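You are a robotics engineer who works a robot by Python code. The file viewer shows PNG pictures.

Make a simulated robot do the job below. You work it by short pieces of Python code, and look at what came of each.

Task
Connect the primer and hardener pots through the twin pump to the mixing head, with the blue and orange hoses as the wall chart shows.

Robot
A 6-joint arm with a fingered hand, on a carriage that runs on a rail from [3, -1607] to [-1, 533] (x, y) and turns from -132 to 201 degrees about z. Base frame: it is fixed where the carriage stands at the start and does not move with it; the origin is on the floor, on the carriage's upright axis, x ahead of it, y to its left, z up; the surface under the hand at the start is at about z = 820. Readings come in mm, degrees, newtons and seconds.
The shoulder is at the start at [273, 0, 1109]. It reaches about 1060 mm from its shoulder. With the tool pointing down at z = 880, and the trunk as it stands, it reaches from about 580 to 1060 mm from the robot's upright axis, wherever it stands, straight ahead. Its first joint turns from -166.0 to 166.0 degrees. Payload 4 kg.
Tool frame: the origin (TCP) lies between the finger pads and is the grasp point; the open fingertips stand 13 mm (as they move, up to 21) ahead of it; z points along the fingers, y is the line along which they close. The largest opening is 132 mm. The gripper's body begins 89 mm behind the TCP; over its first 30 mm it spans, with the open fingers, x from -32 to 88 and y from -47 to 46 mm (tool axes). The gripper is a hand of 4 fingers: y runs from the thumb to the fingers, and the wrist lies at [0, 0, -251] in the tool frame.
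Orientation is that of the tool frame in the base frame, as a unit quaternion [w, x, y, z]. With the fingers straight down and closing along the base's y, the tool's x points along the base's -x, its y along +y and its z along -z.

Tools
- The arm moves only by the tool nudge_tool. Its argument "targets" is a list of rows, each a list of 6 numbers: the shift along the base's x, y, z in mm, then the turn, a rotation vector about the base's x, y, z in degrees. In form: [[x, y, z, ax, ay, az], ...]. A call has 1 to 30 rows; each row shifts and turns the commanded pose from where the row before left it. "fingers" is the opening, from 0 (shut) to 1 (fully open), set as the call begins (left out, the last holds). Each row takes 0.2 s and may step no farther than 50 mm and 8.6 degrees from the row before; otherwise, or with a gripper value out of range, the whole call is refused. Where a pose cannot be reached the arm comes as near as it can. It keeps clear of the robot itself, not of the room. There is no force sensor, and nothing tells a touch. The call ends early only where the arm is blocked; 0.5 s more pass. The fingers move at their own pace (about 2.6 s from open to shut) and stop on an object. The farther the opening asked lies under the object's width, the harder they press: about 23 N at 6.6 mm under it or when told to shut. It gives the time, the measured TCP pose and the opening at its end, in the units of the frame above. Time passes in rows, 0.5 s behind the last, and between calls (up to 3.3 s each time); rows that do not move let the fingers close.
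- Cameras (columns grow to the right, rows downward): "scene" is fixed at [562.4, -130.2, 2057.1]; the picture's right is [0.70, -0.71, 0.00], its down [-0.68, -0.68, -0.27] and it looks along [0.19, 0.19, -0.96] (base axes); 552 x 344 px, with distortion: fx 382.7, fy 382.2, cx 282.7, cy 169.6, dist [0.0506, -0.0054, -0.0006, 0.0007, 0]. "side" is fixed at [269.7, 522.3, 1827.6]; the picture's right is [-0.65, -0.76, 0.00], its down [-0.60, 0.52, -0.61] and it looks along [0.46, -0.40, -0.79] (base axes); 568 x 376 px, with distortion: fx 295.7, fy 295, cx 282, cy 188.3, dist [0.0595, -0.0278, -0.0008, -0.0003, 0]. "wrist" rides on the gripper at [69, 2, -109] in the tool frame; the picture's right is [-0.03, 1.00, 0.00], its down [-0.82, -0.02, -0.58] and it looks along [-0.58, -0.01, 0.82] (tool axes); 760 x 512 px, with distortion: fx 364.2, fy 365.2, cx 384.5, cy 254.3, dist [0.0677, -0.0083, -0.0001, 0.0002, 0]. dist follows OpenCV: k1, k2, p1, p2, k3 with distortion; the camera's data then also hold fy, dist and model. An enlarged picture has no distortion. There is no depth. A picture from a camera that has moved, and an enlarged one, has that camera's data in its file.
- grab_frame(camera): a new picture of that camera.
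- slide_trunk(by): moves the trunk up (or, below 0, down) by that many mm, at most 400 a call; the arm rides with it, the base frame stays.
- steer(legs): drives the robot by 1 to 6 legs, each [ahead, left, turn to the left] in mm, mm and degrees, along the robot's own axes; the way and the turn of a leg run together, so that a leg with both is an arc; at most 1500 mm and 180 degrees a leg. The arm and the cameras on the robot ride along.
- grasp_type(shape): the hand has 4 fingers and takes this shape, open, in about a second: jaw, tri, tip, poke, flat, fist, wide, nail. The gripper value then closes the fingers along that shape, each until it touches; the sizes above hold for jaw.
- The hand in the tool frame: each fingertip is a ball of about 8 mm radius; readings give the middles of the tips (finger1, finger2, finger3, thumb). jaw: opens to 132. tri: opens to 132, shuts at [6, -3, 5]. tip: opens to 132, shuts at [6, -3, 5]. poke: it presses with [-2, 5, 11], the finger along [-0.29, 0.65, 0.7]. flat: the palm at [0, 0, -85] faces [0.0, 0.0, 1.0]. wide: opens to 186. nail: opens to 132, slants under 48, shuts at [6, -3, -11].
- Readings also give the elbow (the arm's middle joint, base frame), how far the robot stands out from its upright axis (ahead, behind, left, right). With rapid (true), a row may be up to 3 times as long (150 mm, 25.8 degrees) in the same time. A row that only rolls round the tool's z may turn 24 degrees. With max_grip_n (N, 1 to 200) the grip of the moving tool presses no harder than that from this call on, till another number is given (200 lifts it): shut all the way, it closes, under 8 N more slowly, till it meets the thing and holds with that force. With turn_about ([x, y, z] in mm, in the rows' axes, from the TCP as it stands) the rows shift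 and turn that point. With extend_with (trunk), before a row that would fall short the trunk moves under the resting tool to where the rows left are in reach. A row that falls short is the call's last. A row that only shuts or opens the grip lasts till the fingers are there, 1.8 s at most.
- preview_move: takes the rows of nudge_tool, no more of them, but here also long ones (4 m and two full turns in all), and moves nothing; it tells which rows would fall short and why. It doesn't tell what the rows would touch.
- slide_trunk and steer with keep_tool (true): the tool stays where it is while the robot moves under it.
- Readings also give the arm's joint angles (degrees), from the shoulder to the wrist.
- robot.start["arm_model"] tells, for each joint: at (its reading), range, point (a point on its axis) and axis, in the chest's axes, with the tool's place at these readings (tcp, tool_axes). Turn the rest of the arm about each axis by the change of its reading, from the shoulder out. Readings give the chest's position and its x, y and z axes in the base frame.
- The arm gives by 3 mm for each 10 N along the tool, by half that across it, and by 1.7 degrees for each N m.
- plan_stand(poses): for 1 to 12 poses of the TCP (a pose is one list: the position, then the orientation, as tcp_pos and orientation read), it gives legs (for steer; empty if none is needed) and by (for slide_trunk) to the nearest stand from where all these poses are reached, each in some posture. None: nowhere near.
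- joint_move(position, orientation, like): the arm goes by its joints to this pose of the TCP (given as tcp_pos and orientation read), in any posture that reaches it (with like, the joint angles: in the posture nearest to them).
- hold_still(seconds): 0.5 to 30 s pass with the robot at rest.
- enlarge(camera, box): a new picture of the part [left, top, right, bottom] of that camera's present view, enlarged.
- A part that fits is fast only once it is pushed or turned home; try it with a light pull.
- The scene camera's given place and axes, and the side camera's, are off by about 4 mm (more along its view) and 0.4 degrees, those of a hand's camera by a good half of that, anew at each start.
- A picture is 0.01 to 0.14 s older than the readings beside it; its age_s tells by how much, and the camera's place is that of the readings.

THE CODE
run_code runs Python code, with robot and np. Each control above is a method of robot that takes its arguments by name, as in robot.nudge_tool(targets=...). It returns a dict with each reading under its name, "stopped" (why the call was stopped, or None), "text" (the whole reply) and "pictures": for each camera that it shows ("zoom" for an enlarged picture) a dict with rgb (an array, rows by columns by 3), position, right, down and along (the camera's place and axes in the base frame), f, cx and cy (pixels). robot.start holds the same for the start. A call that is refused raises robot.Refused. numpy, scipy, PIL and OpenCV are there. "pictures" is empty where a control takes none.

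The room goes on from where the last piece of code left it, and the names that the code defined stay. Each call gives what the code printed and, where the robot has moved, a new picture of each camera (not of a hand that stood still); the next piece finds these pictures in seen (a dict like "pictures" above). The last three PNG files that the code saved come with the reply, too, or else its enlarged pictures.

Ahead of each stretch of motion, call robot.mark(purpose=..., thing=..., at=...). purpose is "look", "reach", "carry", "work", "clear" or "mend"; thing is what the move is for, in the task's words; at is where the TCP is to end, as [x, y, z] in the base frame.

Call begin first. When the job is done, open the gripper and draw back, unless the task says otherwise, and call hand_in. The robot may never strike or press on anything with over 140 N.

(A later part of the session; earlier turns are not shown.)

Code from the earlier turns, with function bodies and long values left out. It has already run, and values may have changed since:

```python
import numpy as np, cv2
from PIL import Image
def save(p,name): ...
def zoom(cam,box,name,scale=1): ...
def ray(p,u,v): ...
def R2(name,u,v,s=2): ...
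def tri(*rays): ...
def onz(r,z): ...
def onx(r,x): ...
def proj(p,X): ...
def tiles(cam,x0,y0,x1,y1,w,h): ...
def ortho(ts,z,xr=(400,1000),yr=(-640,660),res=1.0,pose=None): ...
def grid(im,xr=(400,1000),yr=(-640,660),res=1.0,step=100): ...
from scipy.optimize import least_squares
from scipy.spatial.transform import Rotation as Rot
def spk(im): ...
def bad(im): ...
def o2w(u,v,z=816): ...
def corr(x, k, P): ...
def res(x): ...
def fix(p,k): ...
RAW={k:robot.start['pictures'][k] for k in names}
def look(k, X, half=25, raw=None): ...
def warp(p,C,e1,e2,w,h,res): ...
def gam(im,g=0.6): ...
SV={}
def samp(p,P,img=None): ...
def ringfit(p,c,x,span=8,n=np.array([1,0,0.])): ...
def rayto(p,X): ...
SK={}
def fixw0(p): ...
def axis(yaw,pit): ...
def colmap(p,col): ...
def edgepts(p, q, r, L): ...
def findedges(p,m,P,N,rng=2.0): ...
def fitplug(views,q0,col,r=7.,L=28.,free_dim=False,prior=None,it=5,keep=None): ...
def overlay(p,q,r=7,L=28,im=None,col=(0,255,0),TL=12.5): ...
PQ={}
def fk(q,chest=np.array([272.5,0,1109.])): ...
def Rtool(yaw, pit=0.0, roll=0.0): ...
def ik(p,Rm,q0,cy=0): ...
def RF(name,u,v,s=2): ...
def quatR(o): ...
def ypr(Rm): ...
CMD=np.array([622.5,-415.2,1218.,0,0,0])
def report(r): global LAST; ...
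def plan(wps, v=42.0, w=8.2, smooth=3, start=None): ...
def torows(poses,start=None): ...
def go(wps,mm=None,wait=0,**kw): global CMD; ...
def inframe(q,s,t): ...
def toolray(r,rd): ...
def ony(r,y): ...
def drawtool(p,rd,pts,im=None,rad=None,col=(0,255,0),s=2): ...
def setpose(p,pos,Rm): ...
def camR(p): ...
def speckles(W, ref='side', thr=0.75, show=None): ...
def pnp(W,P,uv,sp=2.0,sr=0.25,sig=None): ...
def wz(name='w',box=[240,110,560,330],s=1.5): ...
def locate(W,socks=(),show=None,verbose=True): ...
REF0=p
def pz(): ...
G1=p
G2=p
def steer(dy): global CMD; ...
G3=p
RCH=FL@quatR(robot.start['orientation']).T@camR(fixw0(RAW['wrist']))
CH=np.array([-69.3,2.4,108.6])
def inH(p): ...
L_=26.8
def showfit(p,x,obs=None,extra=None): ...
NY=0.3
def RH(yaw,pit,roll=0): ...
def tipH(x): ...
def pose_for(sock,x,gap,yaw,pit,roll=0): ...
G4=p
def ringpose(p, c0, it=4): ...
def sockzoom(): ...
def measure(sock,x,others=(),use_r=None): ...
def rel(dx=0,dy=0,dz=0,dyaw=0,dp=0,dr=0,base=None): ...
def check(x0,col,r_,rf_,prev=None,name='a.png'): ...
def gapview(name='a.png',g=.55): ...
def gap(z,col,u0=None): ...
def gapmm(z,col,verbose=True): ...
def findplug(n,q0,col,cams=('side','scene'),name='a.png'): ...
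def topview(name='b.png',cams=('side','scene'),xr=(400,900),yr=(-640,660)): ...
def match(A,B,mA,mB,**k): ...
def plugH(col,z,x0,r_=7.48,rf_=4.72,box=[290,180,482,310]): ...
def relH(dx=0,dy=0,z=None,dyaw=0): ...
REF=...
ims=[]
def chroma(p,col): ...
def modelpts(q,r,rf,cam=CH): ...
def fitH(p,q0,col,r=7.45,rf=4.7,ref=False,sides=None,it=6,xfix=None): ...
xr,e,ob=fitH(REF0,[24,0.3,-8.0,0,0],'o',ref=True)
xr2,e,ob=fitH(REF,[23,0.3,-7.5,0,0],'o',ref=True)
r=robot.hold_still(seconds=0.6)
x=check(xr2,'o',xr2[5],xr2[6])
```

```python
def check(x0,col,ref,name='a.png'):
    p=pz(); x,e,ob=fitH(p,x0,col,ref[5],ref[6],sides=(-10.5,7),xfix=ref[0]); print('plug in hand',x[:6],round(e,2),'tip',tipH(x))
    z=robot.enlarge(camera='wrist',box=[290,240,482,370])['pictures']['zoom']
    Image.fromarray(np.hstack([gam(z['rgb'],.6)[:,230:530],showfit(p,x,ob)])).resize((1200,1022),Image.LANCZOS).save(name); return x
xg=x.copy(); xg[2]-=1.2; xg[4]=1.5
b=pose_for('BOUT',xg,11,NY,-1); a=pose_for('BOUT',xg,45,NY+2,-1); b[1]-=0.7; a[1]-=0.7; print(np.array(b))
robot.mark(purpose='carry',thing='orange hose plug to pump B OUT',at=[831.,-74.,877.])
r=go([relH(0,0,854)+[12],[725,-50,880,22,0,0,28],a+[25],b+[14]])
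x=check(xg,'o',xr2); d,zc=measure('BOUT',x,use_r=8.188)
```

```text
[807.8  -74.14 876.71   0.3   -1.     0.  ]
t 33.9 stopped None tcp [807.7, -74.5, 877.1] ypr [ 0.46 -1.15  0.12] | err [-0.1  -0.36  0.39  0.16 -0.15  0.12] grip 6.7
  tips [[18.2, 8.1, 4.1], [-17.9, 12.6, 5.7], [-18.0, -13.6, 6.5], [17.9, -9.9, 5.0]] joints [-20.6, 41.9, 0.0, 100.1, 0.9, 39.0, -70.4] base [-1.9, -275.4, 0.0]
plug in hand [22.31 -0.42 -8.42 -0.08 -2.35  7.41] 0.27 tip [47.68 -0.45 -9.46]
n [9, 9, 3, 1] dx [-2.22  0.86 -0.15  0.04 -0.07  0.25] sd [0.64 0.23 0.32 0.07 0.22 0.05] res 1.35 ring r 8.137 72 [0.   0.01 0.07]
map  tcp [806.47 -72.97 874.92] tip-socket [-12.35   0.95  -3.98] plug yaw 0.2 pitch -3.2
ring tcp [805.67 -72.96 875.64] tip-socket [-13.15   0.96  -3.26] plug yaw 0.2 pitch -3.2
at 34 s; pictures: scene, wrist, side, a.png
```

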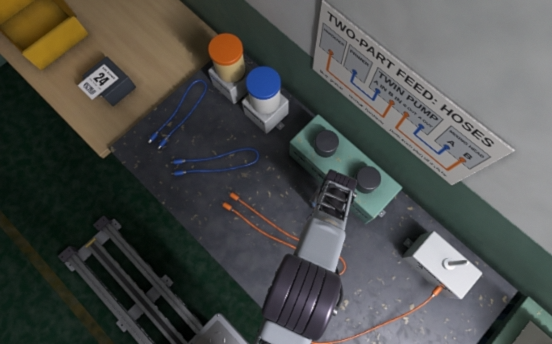

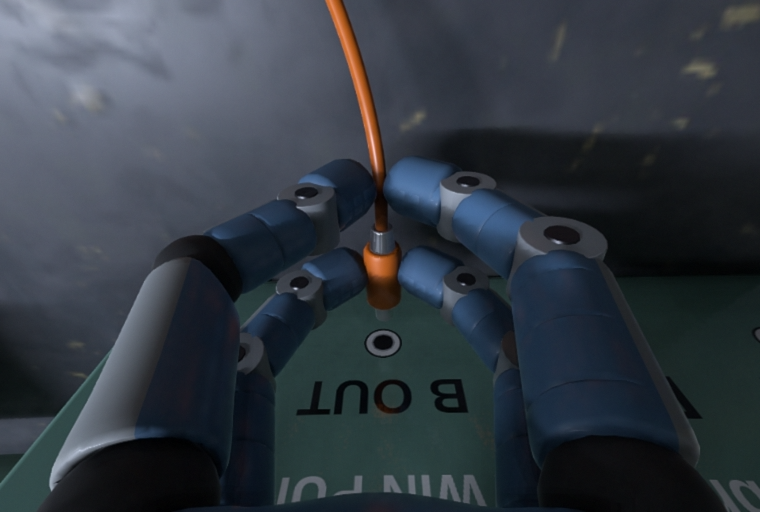

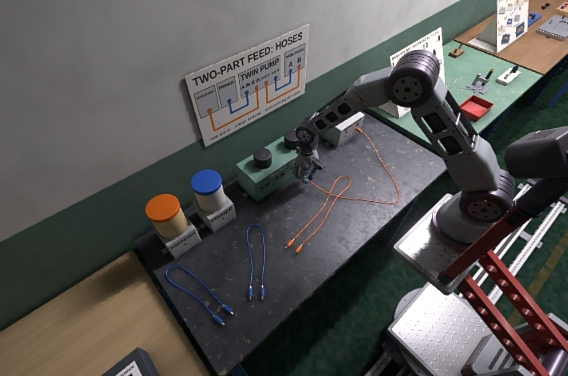

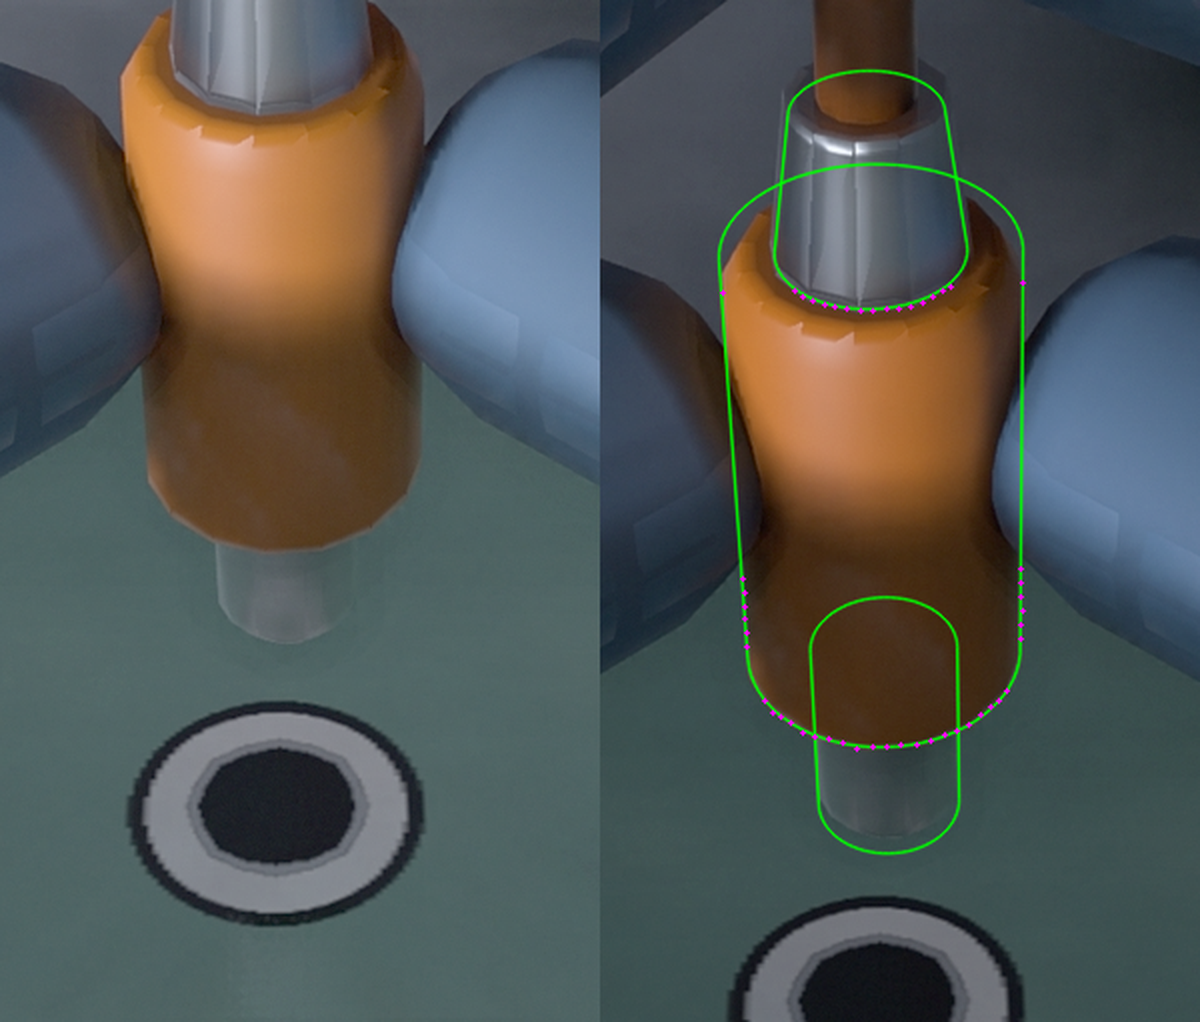

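```python
E1=-np.cross([0,0,1],axis(NY,0)); E2=np.array([0,0,-1.]); FW,FH,FR=200,130,0.4
def facematch(W,sock,show=None,thr=0.85):
    C=SK[sock]+[0,0,15]
    A=warp(SV['side',sock],C,E1,E2,FW,FH,FR).astype(np.float32).mean(2); Bc=warp(W,C,E1,E2,FW,FH,FR); B=Bc.astype(np.float32).mean(2)
    hp=lambda g:cv2.GaussianBlur(g,(0,0),1.6)/(cv2.GaussianBlur(g,(0,0),14)+5)
    a,b=hp(A),hp(B); r,s=18,10; top={'H':42,'P':42,'HA':52,'HB':52}.get(sock,72)
    n1,n2=a.shape[1],a.shape[0]; w=lambda u,v:C+(u-n1/2+.5)*FR*E1+(v-n2/2+.5)*FR*E2
    mask=np.zeros(a.shape,np.uint8); mask[int(n2/2-(top-15-3)/FR):int(n2/2+(15-11)/FR),r+s:-r-s]=1
    if sock in('H','P'): mask[:,:int(n1/2-46/FR)]=0; mask[:,int(n1/2+46/FR):]=0
    pts=cv2.goodFeaturesToTrack(a,120,0.05,12,mask=mask,blockSize=13)[:,0].astype(int); P=[];Q=[]
    vis=cv2.cvtColor(np.clip(b*128,0,255).astype(np.uint8),cv2.COLOR_GRAY2RGB)
    for u,v in pts:
        if v<r+s: continue
        c=cv2.matchTemplate(b[v-r-s:v+r+s+1,u-r-s:u+r+s+1],a[v-r:v+r+1,u-r:u+r+1],cv2.TM_CCOEFF_NORMED); j,i=np.unravel_index(c.argmax(),c.shape)
        if c[j,i]<thr or min(i,j)==0 or max(i,j)==2*s: continue
        du=0.5*(c[j,i-1]-c[j,i+1])/(c[j,i-1]-2*c[j,i]+c[j,i+1]); dv=0.5*(c[j-1,i]-c[j+1,i])/(c[j-1,i]-2*c[j,i]+c[j+1,i])
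        P.append(w(u,v)); Q.append(w(u+i-s+du,v+j-s+dv)); cv2.circle(vis,(int(u),int(v)),3,(255,0,0),1)
    if show: Image.fromarray(np.hstack([cv2.cvtColor(np.clip(a*128,0,255).astype(np.uint8),cv2.COLOR_GRAY2RGB),vis])).save(show)
    if not P: return np.zeros((0,3)),np.zeros((0,2))
    return np.array(P),proj(W,np.array(Q))
def measure(sock,x,use_r=8.17,show=None):
    W=robot.grab_frame(camera='wrist')['pictures']['wrist']; z=sockzoom(); z=setpose(z,W['position'],camR(W))
    c,rr,n=ringpose(z,SK[sock]); Ps=[];Us=[];Sg=[]
    for ref in ('side','scene','wrist'):
        P_,uv_=speckles(W,ref); Ps.append(P_);Us.append(uv_);Sg.append(0.45*W['f']/np.linalg.norm(P_-W['position'],axis=1))
    P_,uv_=facematch(W,sock,show); Ps.append(P_);Us.append(uv_);Sg.append(np.full(len(P_),0.5))
    Ps.append(SK[sock][None]); Us.append(proj(W,c)); Sg.append([0.25])
    Wc,dx,sd,e=pnp(W,np.vstack(Ps),np.vstack(Us),sig=np.concatenate(Sg)[:,None])
    zc=setpose(z,Wc['position'],camR(Wc)); c2,r2,n=ringpose(zc,SK[sock])
    print('n',[len(a) for a in Ps],'dx',dx,'sd',sd,'res',round(e,2),'ring r %.3f'%r2,n,c2-SK[sock])
    Rw=camR(Wc)@RCH.T; pos=Wc['position']
    def out(pos,lab):
        o=pos-Rw@CH; tip=o+Rw@tipH(x); ax=Rw@axis(x[3],x[4]); d=Rot.from_euler('z',-NY,degrees=True).apply(tip-c2)
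        print(lab,'tcp',o,'cmd-tcp',CMD[:3]-o,'tip-socket',d,'plug yaw %.1f pitch %.1f'%(np.degrees(np.arctan2(ax[1],ax[0]))-NY,np.degrees(np.arcsin(ax[2])))); return d
    d=out(pos,'map ')
    if use_r: out(c2+(pos-c2)*use_r/r2,'ring')
    return d,zc
x=check(x,'o',xr2,name='c.png')
d,zc=measure('BOUT',x,show='a.png')
```

```text
plug in hand [22.31 -0.39 -8.41 -0.05 -2.29  7.42] 0.22 tip [47.69 -0.42 -9.43]
n [9, 9, 3, 15, 1] dx [-2.28  1.39 -0.06 -0.07 -0.1   0.2 ] sd [0.46 0.19 0.25 0.05 0.16 0.06] res 0.42 ring r 8.136 72 [0.   0.21 0.24]
map  tcp [806.47 -72.72 875.05] cmd-tcp [ 1.33 -1.42  1.65] tip-socket [-12.35   0.98  -3.95] plug yaw 0.2 pitch -3.1
ring tcp [805.94 -72.71 875.54] cmd-tcp [ 1.87 -1.43  1.17] tip-socket [-12.88   0.99  -3.47] plug yaw 0.2 pitch -3.1
at 34 s; pictures: c.png, a.png
```

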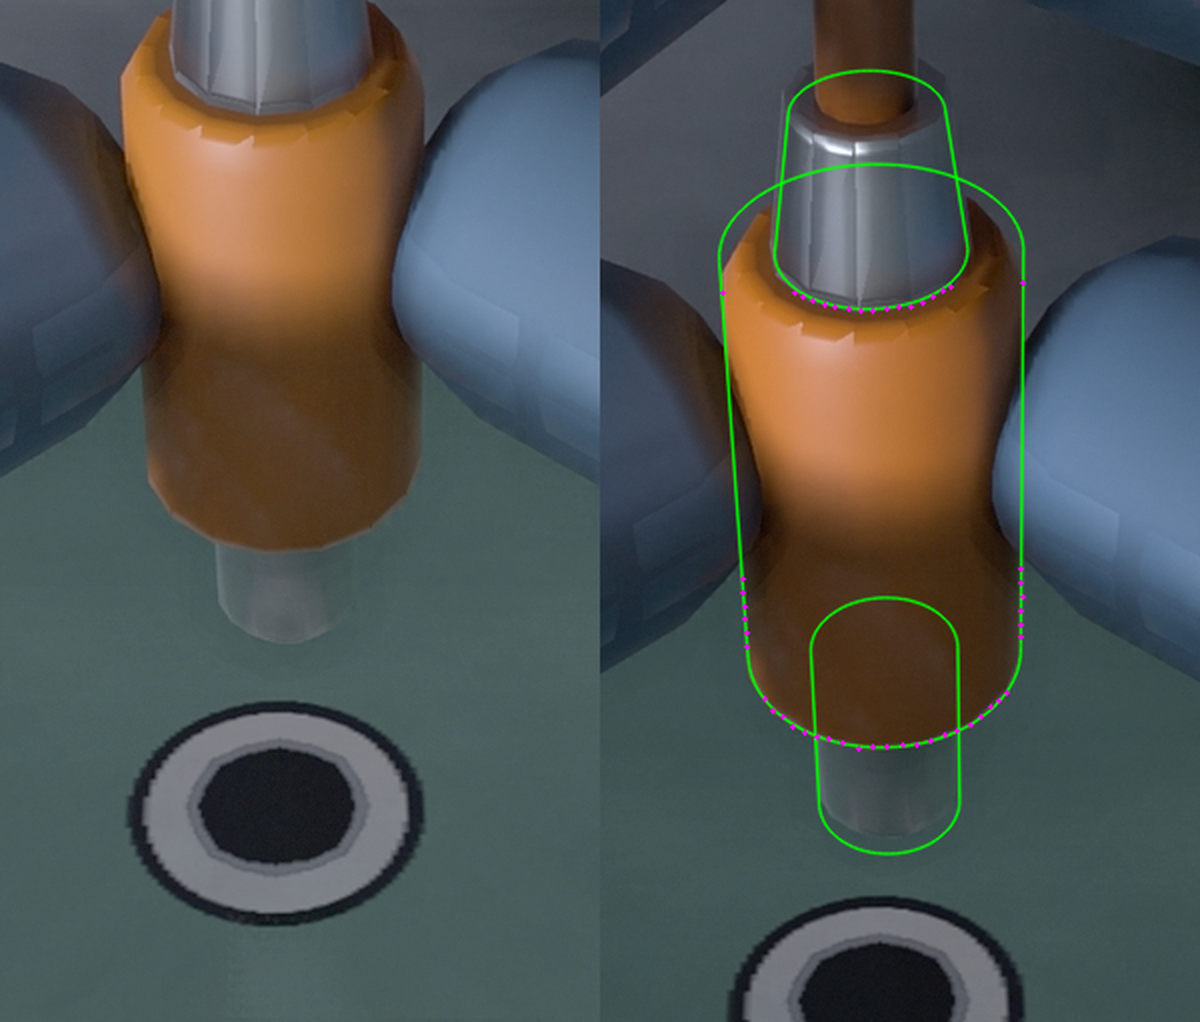

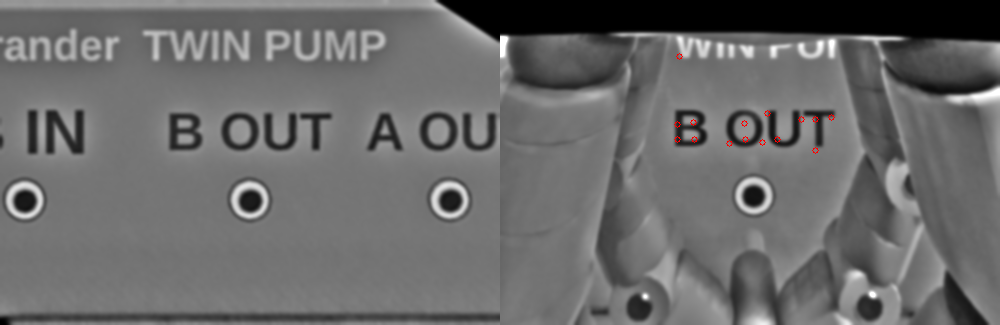

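```python
def aim(d,x,gap,dp=0,dyaw=0,base=None):
    b=(CMD if base is None else np.array(base[:6])).copy(); n=b.copy(); n[3]+=dyaw; n[4]+=dp
    n[:3]+=Rot.from_euler('z',NY,degrees=True).apply(np.array([-gap,0,0])-d)+(RH(*b[3:])-RH(*n[3:]))@tipH(x); return list(n)
d=np.array([-12.6,0.98,-3.7])
robot.mark(purpose='work',thing='orange hose plug into pump B OUT',at=[831.,-74.,877.])
r=go([aim(d,x,6,2.7)+[5],aim(d,x,-4,2.7)+[4]],smooth=2)
x=check(x,'o',xr2); d,zc=measure('BOUT',x)
```

```text
t 35.4 stopped None tcp [823.4, -76.2, 877.7] ypr [0.57 1.72 0.34] | err [-0.58 -1.17 -0.46  0.27  0.02  0.34] grip 6.2
  tips [[18.0, 10.9, 5.5], [-17.7, 12.1, 6.6], [-18.6, -13.7, 5.9], [17.4, -12.2, 6.4]] joints [-20.4, 42.0, 0.0, 99.4, -0.5, 36.8, -69.5] base [-1.9, -275.4, 0.0]
plug in hand [22.31 -0.73 -9.72  3.08  2.62  7.3 ] 1.17 tip [47.64  0.63 -8.56]
n [7, 8, 4, 27, 1] dx [-1.48  1.87 -2.   -0.11  0.16  0.03] sd [0.33 0.13 0.17 0.03 0.12 0.05] res 0.34 ring r 8.151 54 [0.   0.16 0.08]
map  tcp [822.48 -73.22 876.57] cmd-tcp [ 1.49 -1.81  1.59] tip-socket [4.01 1.41 0.81] plug yaw 3.2 pitch 4.5
ring tcp [822.22 -73.21 876.83] cmd-tcp [ 1.76 -1.82  1.33] tip-socket [3.74 1.41 1.07] plug yaw 3.2 pitch 4.5
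at 35 s; pictures: scene, wrist, side, a.png
```

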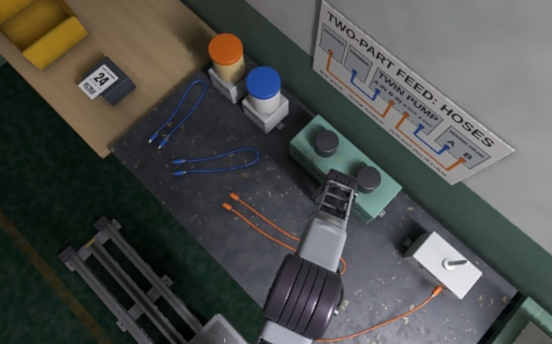

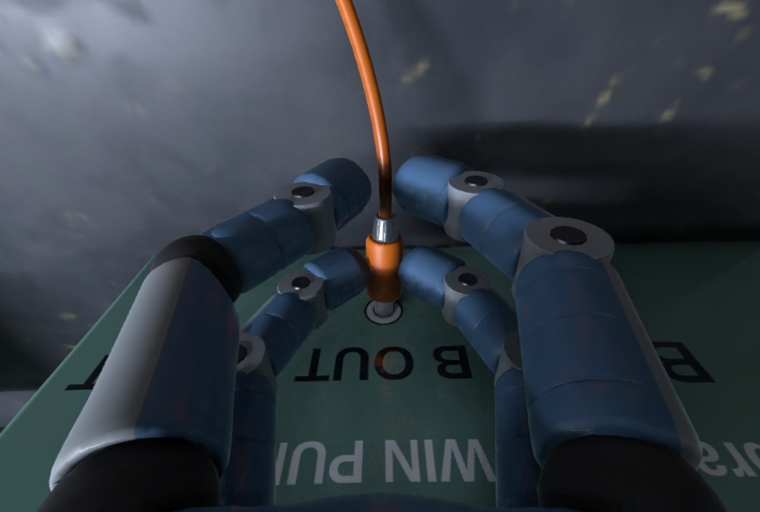

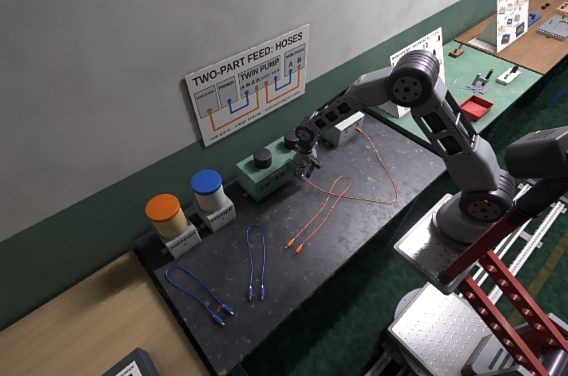

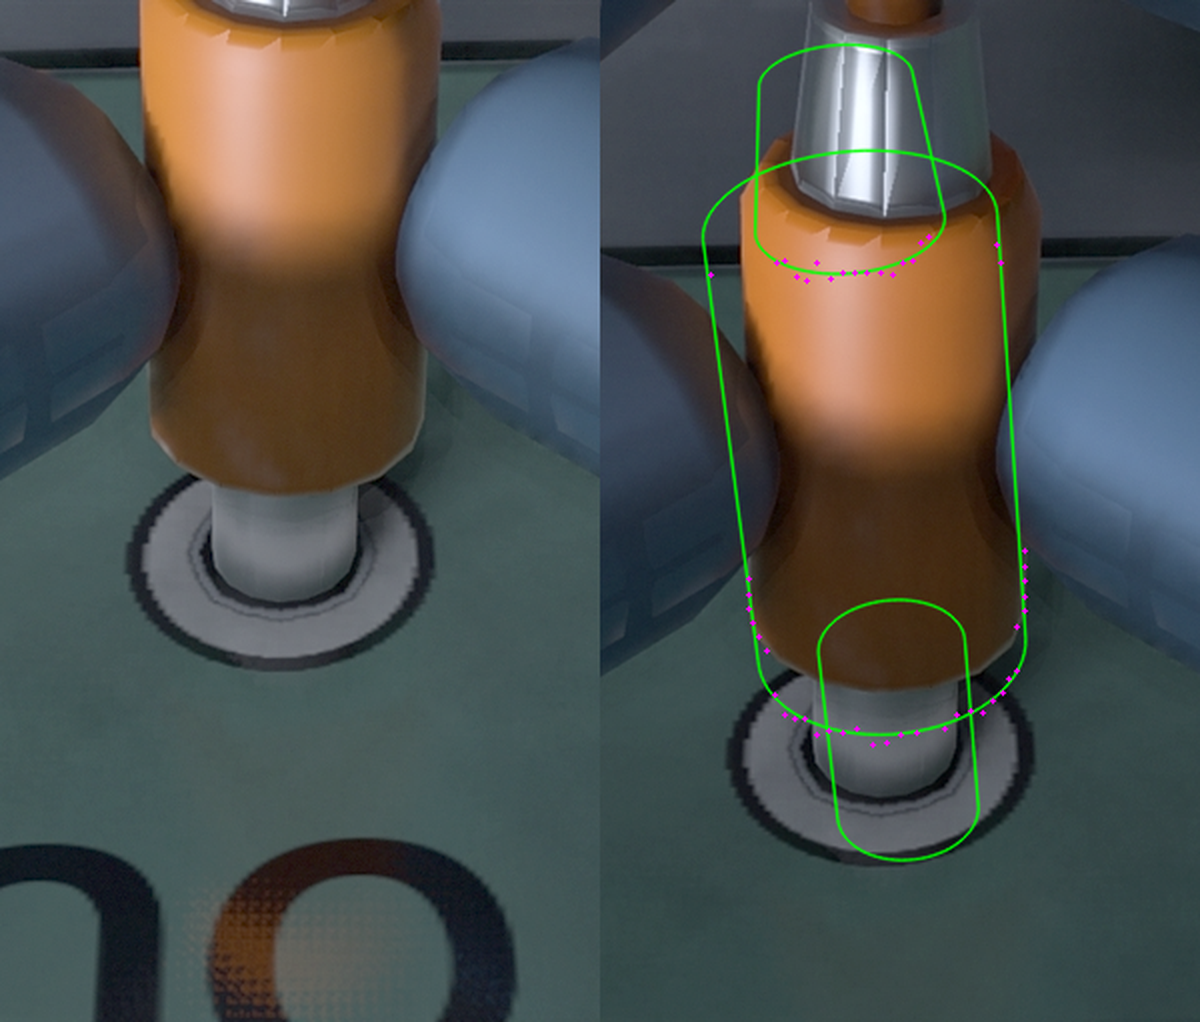

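```python
p=pz(); Wc=setpose(seen['wrist'],zc['position'],camR(zc)); Rw=camR(Wc)@RCH.T; o=Wc['position']-Rw@CH
for xf in (17,18,19,20,21,22.3):
    y,e,ob=fitH(p,[xf,0,-13.2+(22.3-xf)*1.15,0,5],'o',7.42,xr2[6],sides=(-6,8),xfix=xf)
    tip=o+Rw@tipH(y); print(y[:6],round(e,2),'tip-socket',tip-SK['BOUT'])
ps=look('side',SK['BOUT']+[-25,0,0],24); Image.fromarray(gam(ps['rgb'],.6)).resize((1136,754),Image.LANCZOS).save('b.png')
wz('w3',[240,150,560,370]); gapview();
```

```text
[17.    0.27 -7.07 -2.11 -1.52  7.17] 0.31 tip-socket [-1.28  0.25  1.52]
[18.    0.24 -8.25 -2.16 -0.67  7.27] 0.44 tip-socket [-0.25  0.21  0.75]
[19.    0.22 -9.42 -2.18  0.35  7.35] 0.4 tip-socket [0.78 0.19 0.07]
[ 20.     0.19 -10.6   -2.21   1.32   7.43] 0.38 tip-socket [ 1.79  0.16 -0.65]
[ 21.     0.16 -11.78  -2.25   2.29   7.5 ] 0.34 tip-socket [ 2.8   0.12 -1.36]
[ 22.3    0.12 -13.29  -2.33   3.57   7.6 ] 0.42 tip-socket [ 4.1   0.06 -2.27]
w3 (511, 760, 3) 853.5 345.0 242.2
at 35 s; pictures: b.png, w3.png, a.png
```

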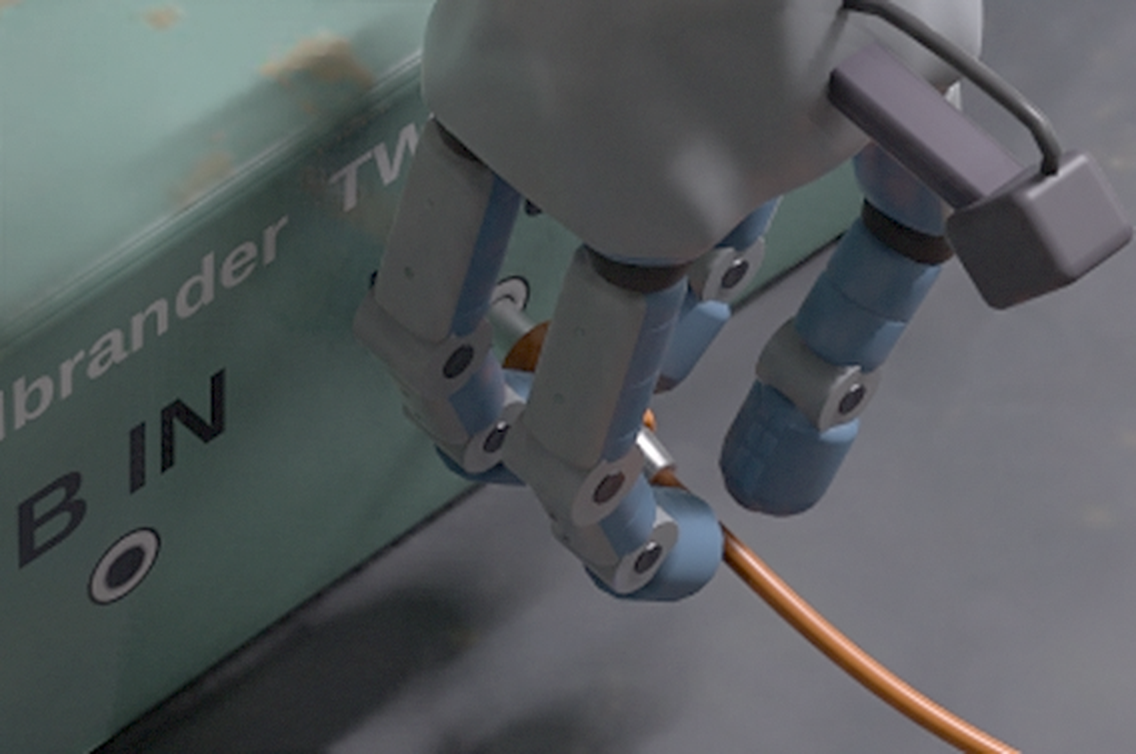

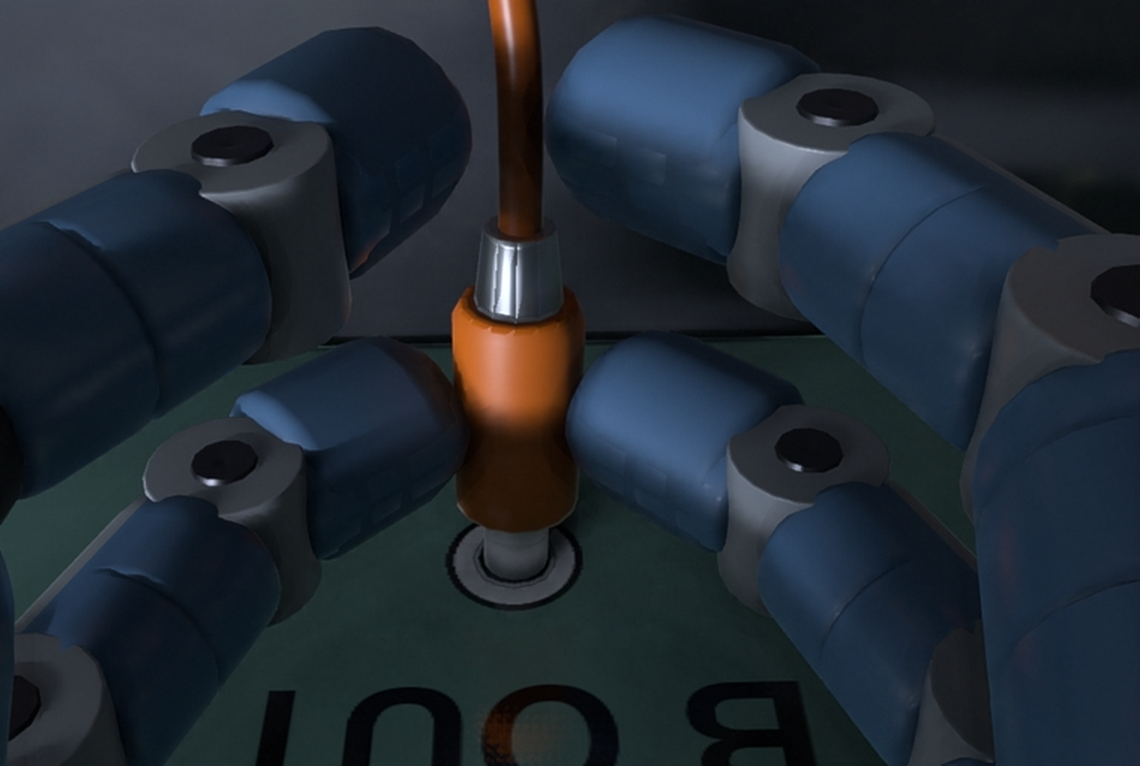

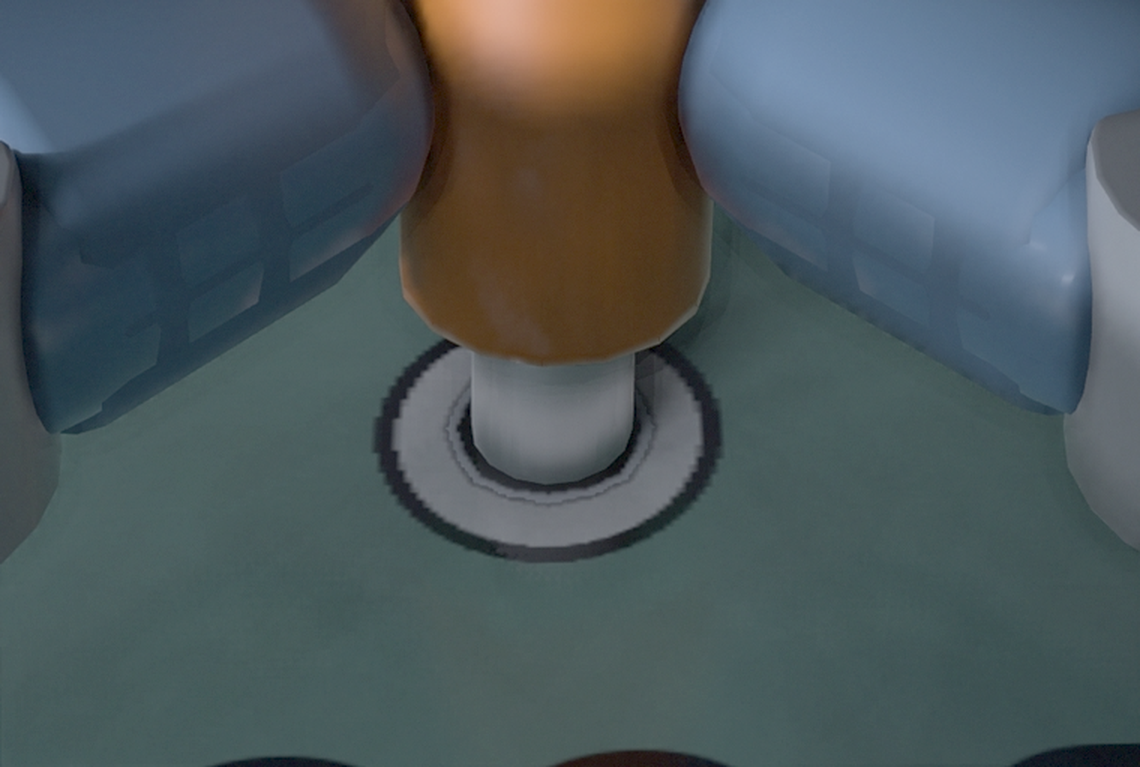

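```python
r=go([rel(4,-0.6,0.8)+[3],rel(15.5,-0.6,0.8)+[4]],smooth=2)
z=gapview(); wz('w3',[240,150,560,370]);
ps=look('side',SK['BOUT']+[-25,0,0],24); Image.fromarray(gam(ps['rgb'],.6)).resize((1136,754),Image.LANCZOS).save('b.png')
```

```text
t 37.1 stopped None tcp [838.7, -74.4, 879.2] ypr [0.57 1.72 0.34] | err [-0.78  1.15  0.24  0.27  0.02  0.34] grip 5.2
  tips [[18.0, 10.9, 5.5], [-18.0, 10.4, 5.3], [-18.3, -8.5, 4.7], [17.4, -12.2, 6.4]] joints [-19.9, 43.3, 0.0, 96.4, -0.5, 38.5, -70.0] base [-2.0, -275.4, 0.0]
w3 (511, 760, 3) 853.5 345.0 242.2
at 37 s; pictures: scene, wrist, side, a.png, w3.png, b.png
```

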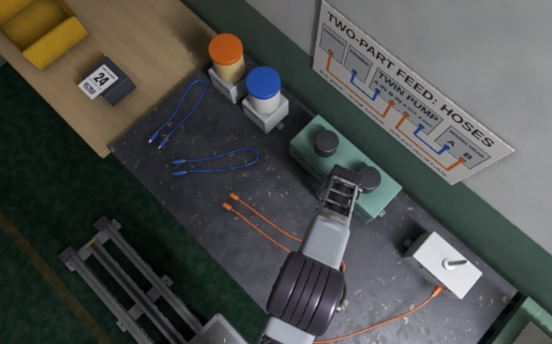

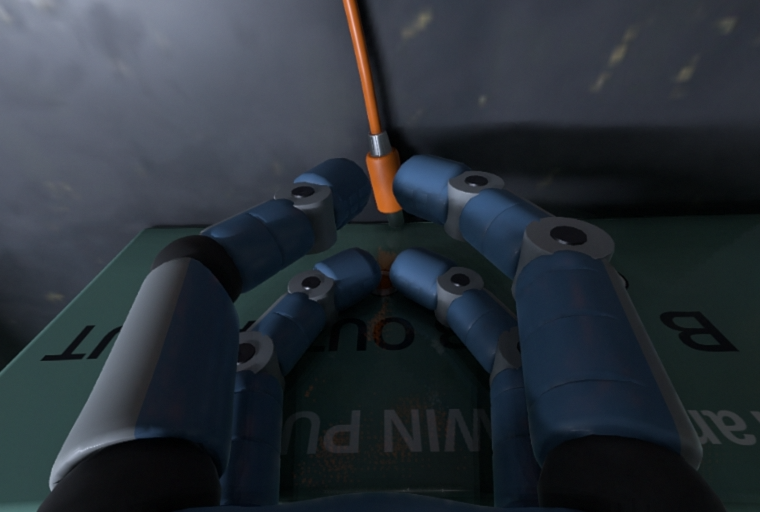

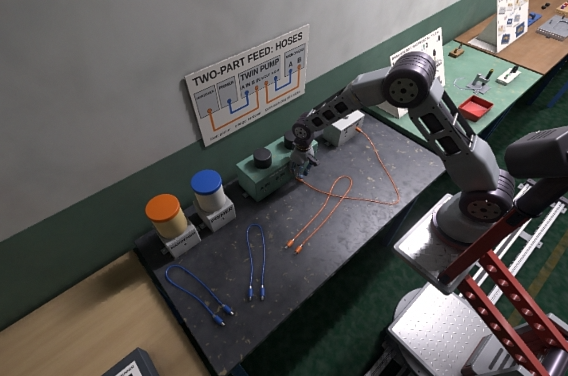

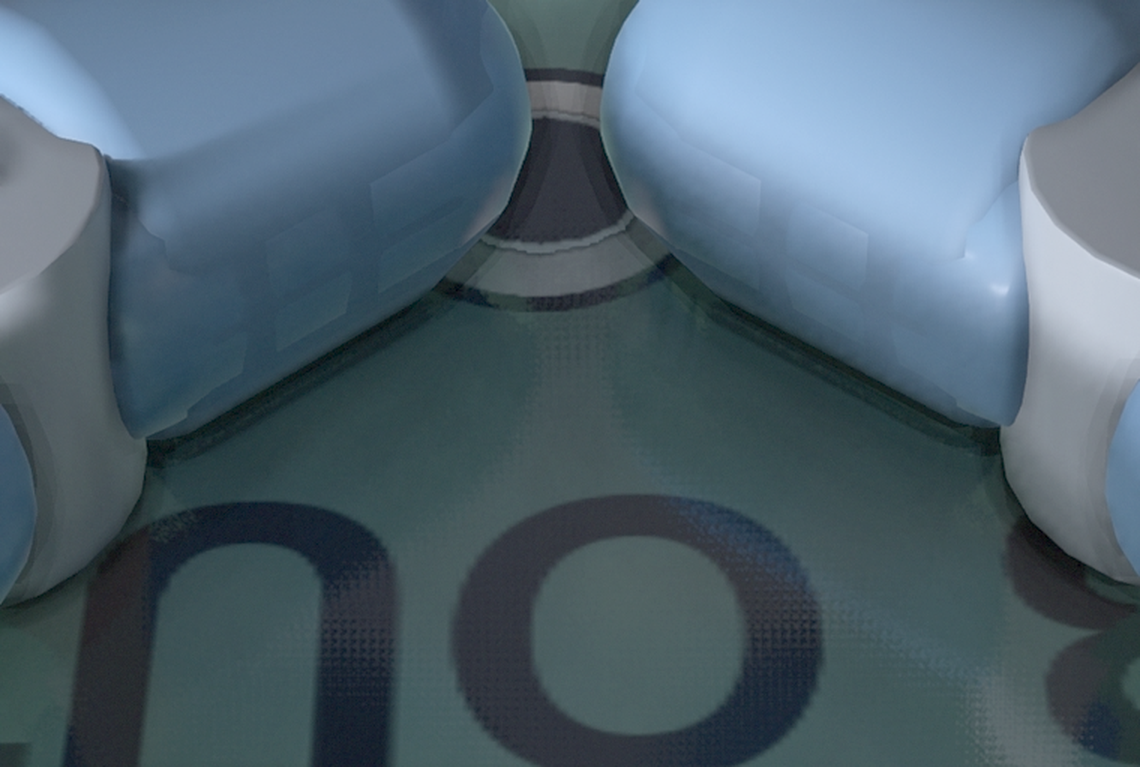

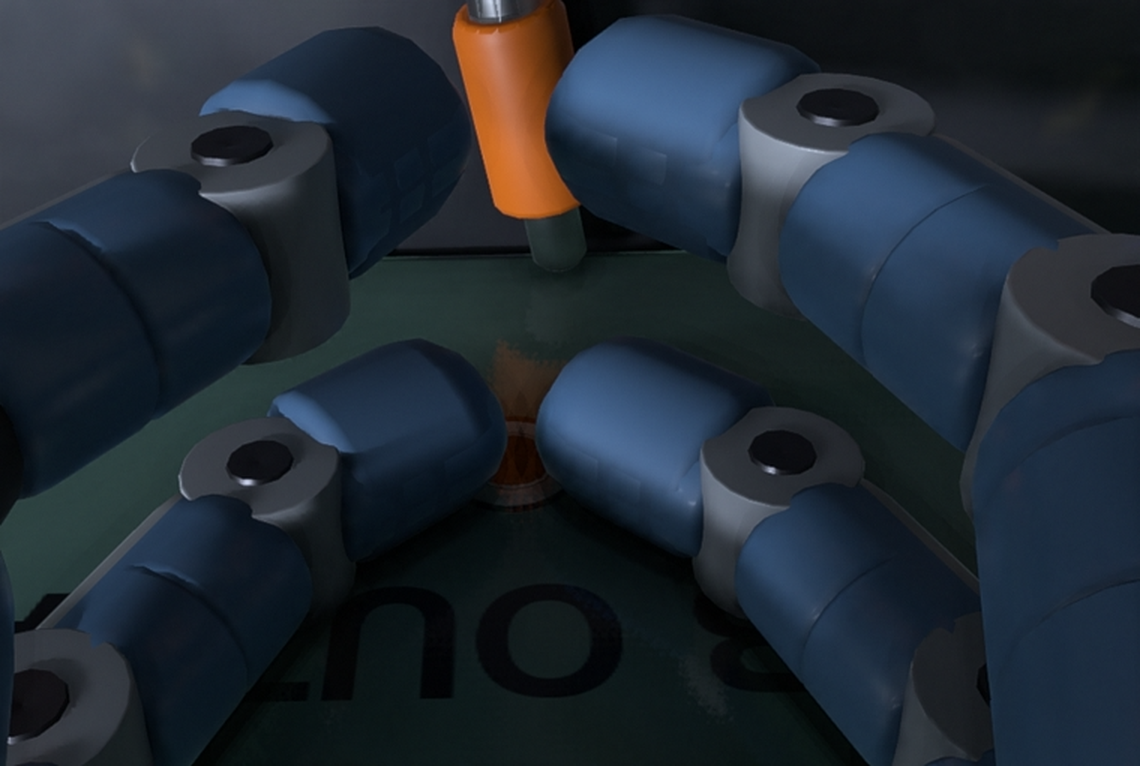

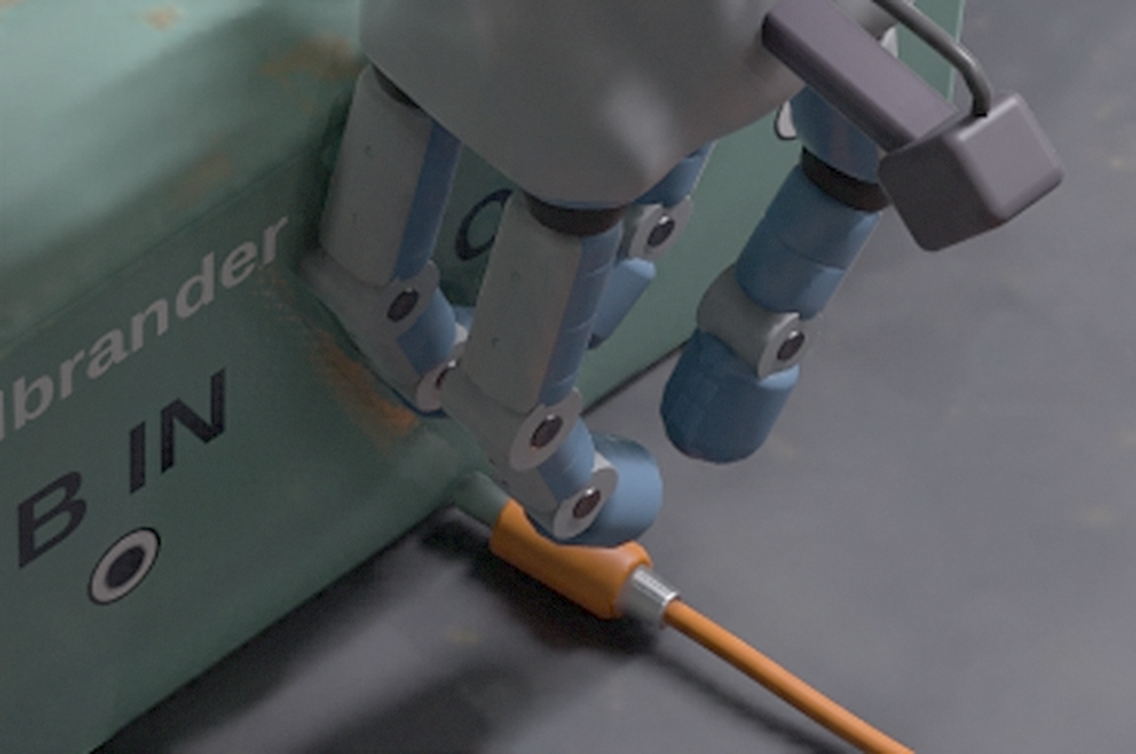

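```python
W=seen['wrist']; Wc=locate(W)
zw=robot.enlarge(camera='wrist',box=[300,115,480,236])['pictures']['zoom']; zw=setpose(zw,Wc['position'],camR(Wc))
q0=[*onz(ray(Wc,385,182),826.3),10,0]; print(q0)
q,e=fitplug([zw,ps],q0,'o',r=7.4,L=26.8,prior=(np.array([*q0[:2],826.2,10,0]),np.array([50,50,0.3,50,1.])),it=7); print(q,e); PQ['P2a']=q
Image.fromarray(np.hstack([overlay(zw,q,7.4,26.8),cv2.resize(overlay(ps,q,7.4,26.8),None,fx=511/377,fy=511/377)[:511]])).save('a.png')
```

```text
n [6, 5, 5] dx [-0.18  2.39 -1.2  -0.19  0.31  0.07] sd [1.07 0.58 0.39 0.14 0.37 0.05] res 1.03 cam [765.92 -71.11 984.1 ] in tool [  69.56    4.63 -107.01]
[np.float64(841.2882937241824), np.float64(-71.71738296901938), np.float64(826.3), 10, 0]
[840.04 -70.81 826.56  10.7    0.24   7.4   26.8 ] 0.046470337361692045
at 37 s; pictures: a.png
```

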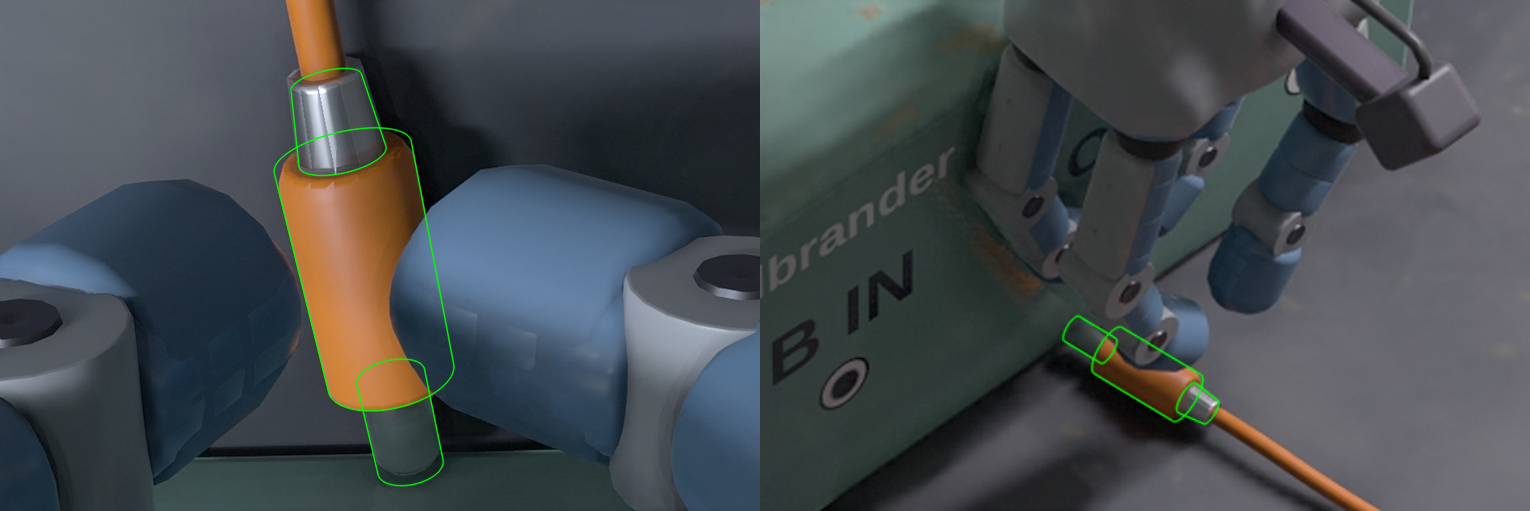

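```python
OFF=np.array([1.4,-1.6,1.6])
p=inframe(q,-20.3-18,0)+OFF
robot.mark(purpose='mend',thing='orange hose plug that slipped out',at=[float(p[0]),float(p[1]),834.])
r=go([[p[0]+3,p[1],868,q[3],0,0,18],[p[0],p[1],848,q[3],0,0,14],[p[0],p[1],834,q[3],0,0,8]],mm=21)
PB=[290,240,482,370]
xr3,REF,ob=plugH('o',-8,38.3,7.45,4.7,box=PB)
Image.fromarray(np.hstack([gam(REF['rgb'],.6)[:,230:530],showfit(REF,xr3,ob)])).resize((1200,1022),Image.LANCZOS).save('a.png')
wz('w3',[240,150,560,370]);
```

```text
t 38.9 stopped None tcp [802.3, -79.1, 834.6] ypr [10.44  0.04  0.46] | err [-1.5   0.41  0.6  -0.25  0.04  0.46] grip 19.7
  tips [[18.4, 18.8, 4.8], [-17.7, 20.0, 5.8], [-17.6, -18.2, 4.9], [17.6, -18.3, 5.0]] joints [-20.3, 45.1, 0.0, 102.0, 0.9, 32.7, -80.8] base [-2.0, -275.4, 0.0]
on bench, in hand frame [38.4  -0.21 -8.    0.17  0.    7.46  4.75] 0.14
w3 (511, 760, 3) 853.5 345.0 242.2
at 39 s; pictures: scene, wrist, side, a.png, w3.png
```

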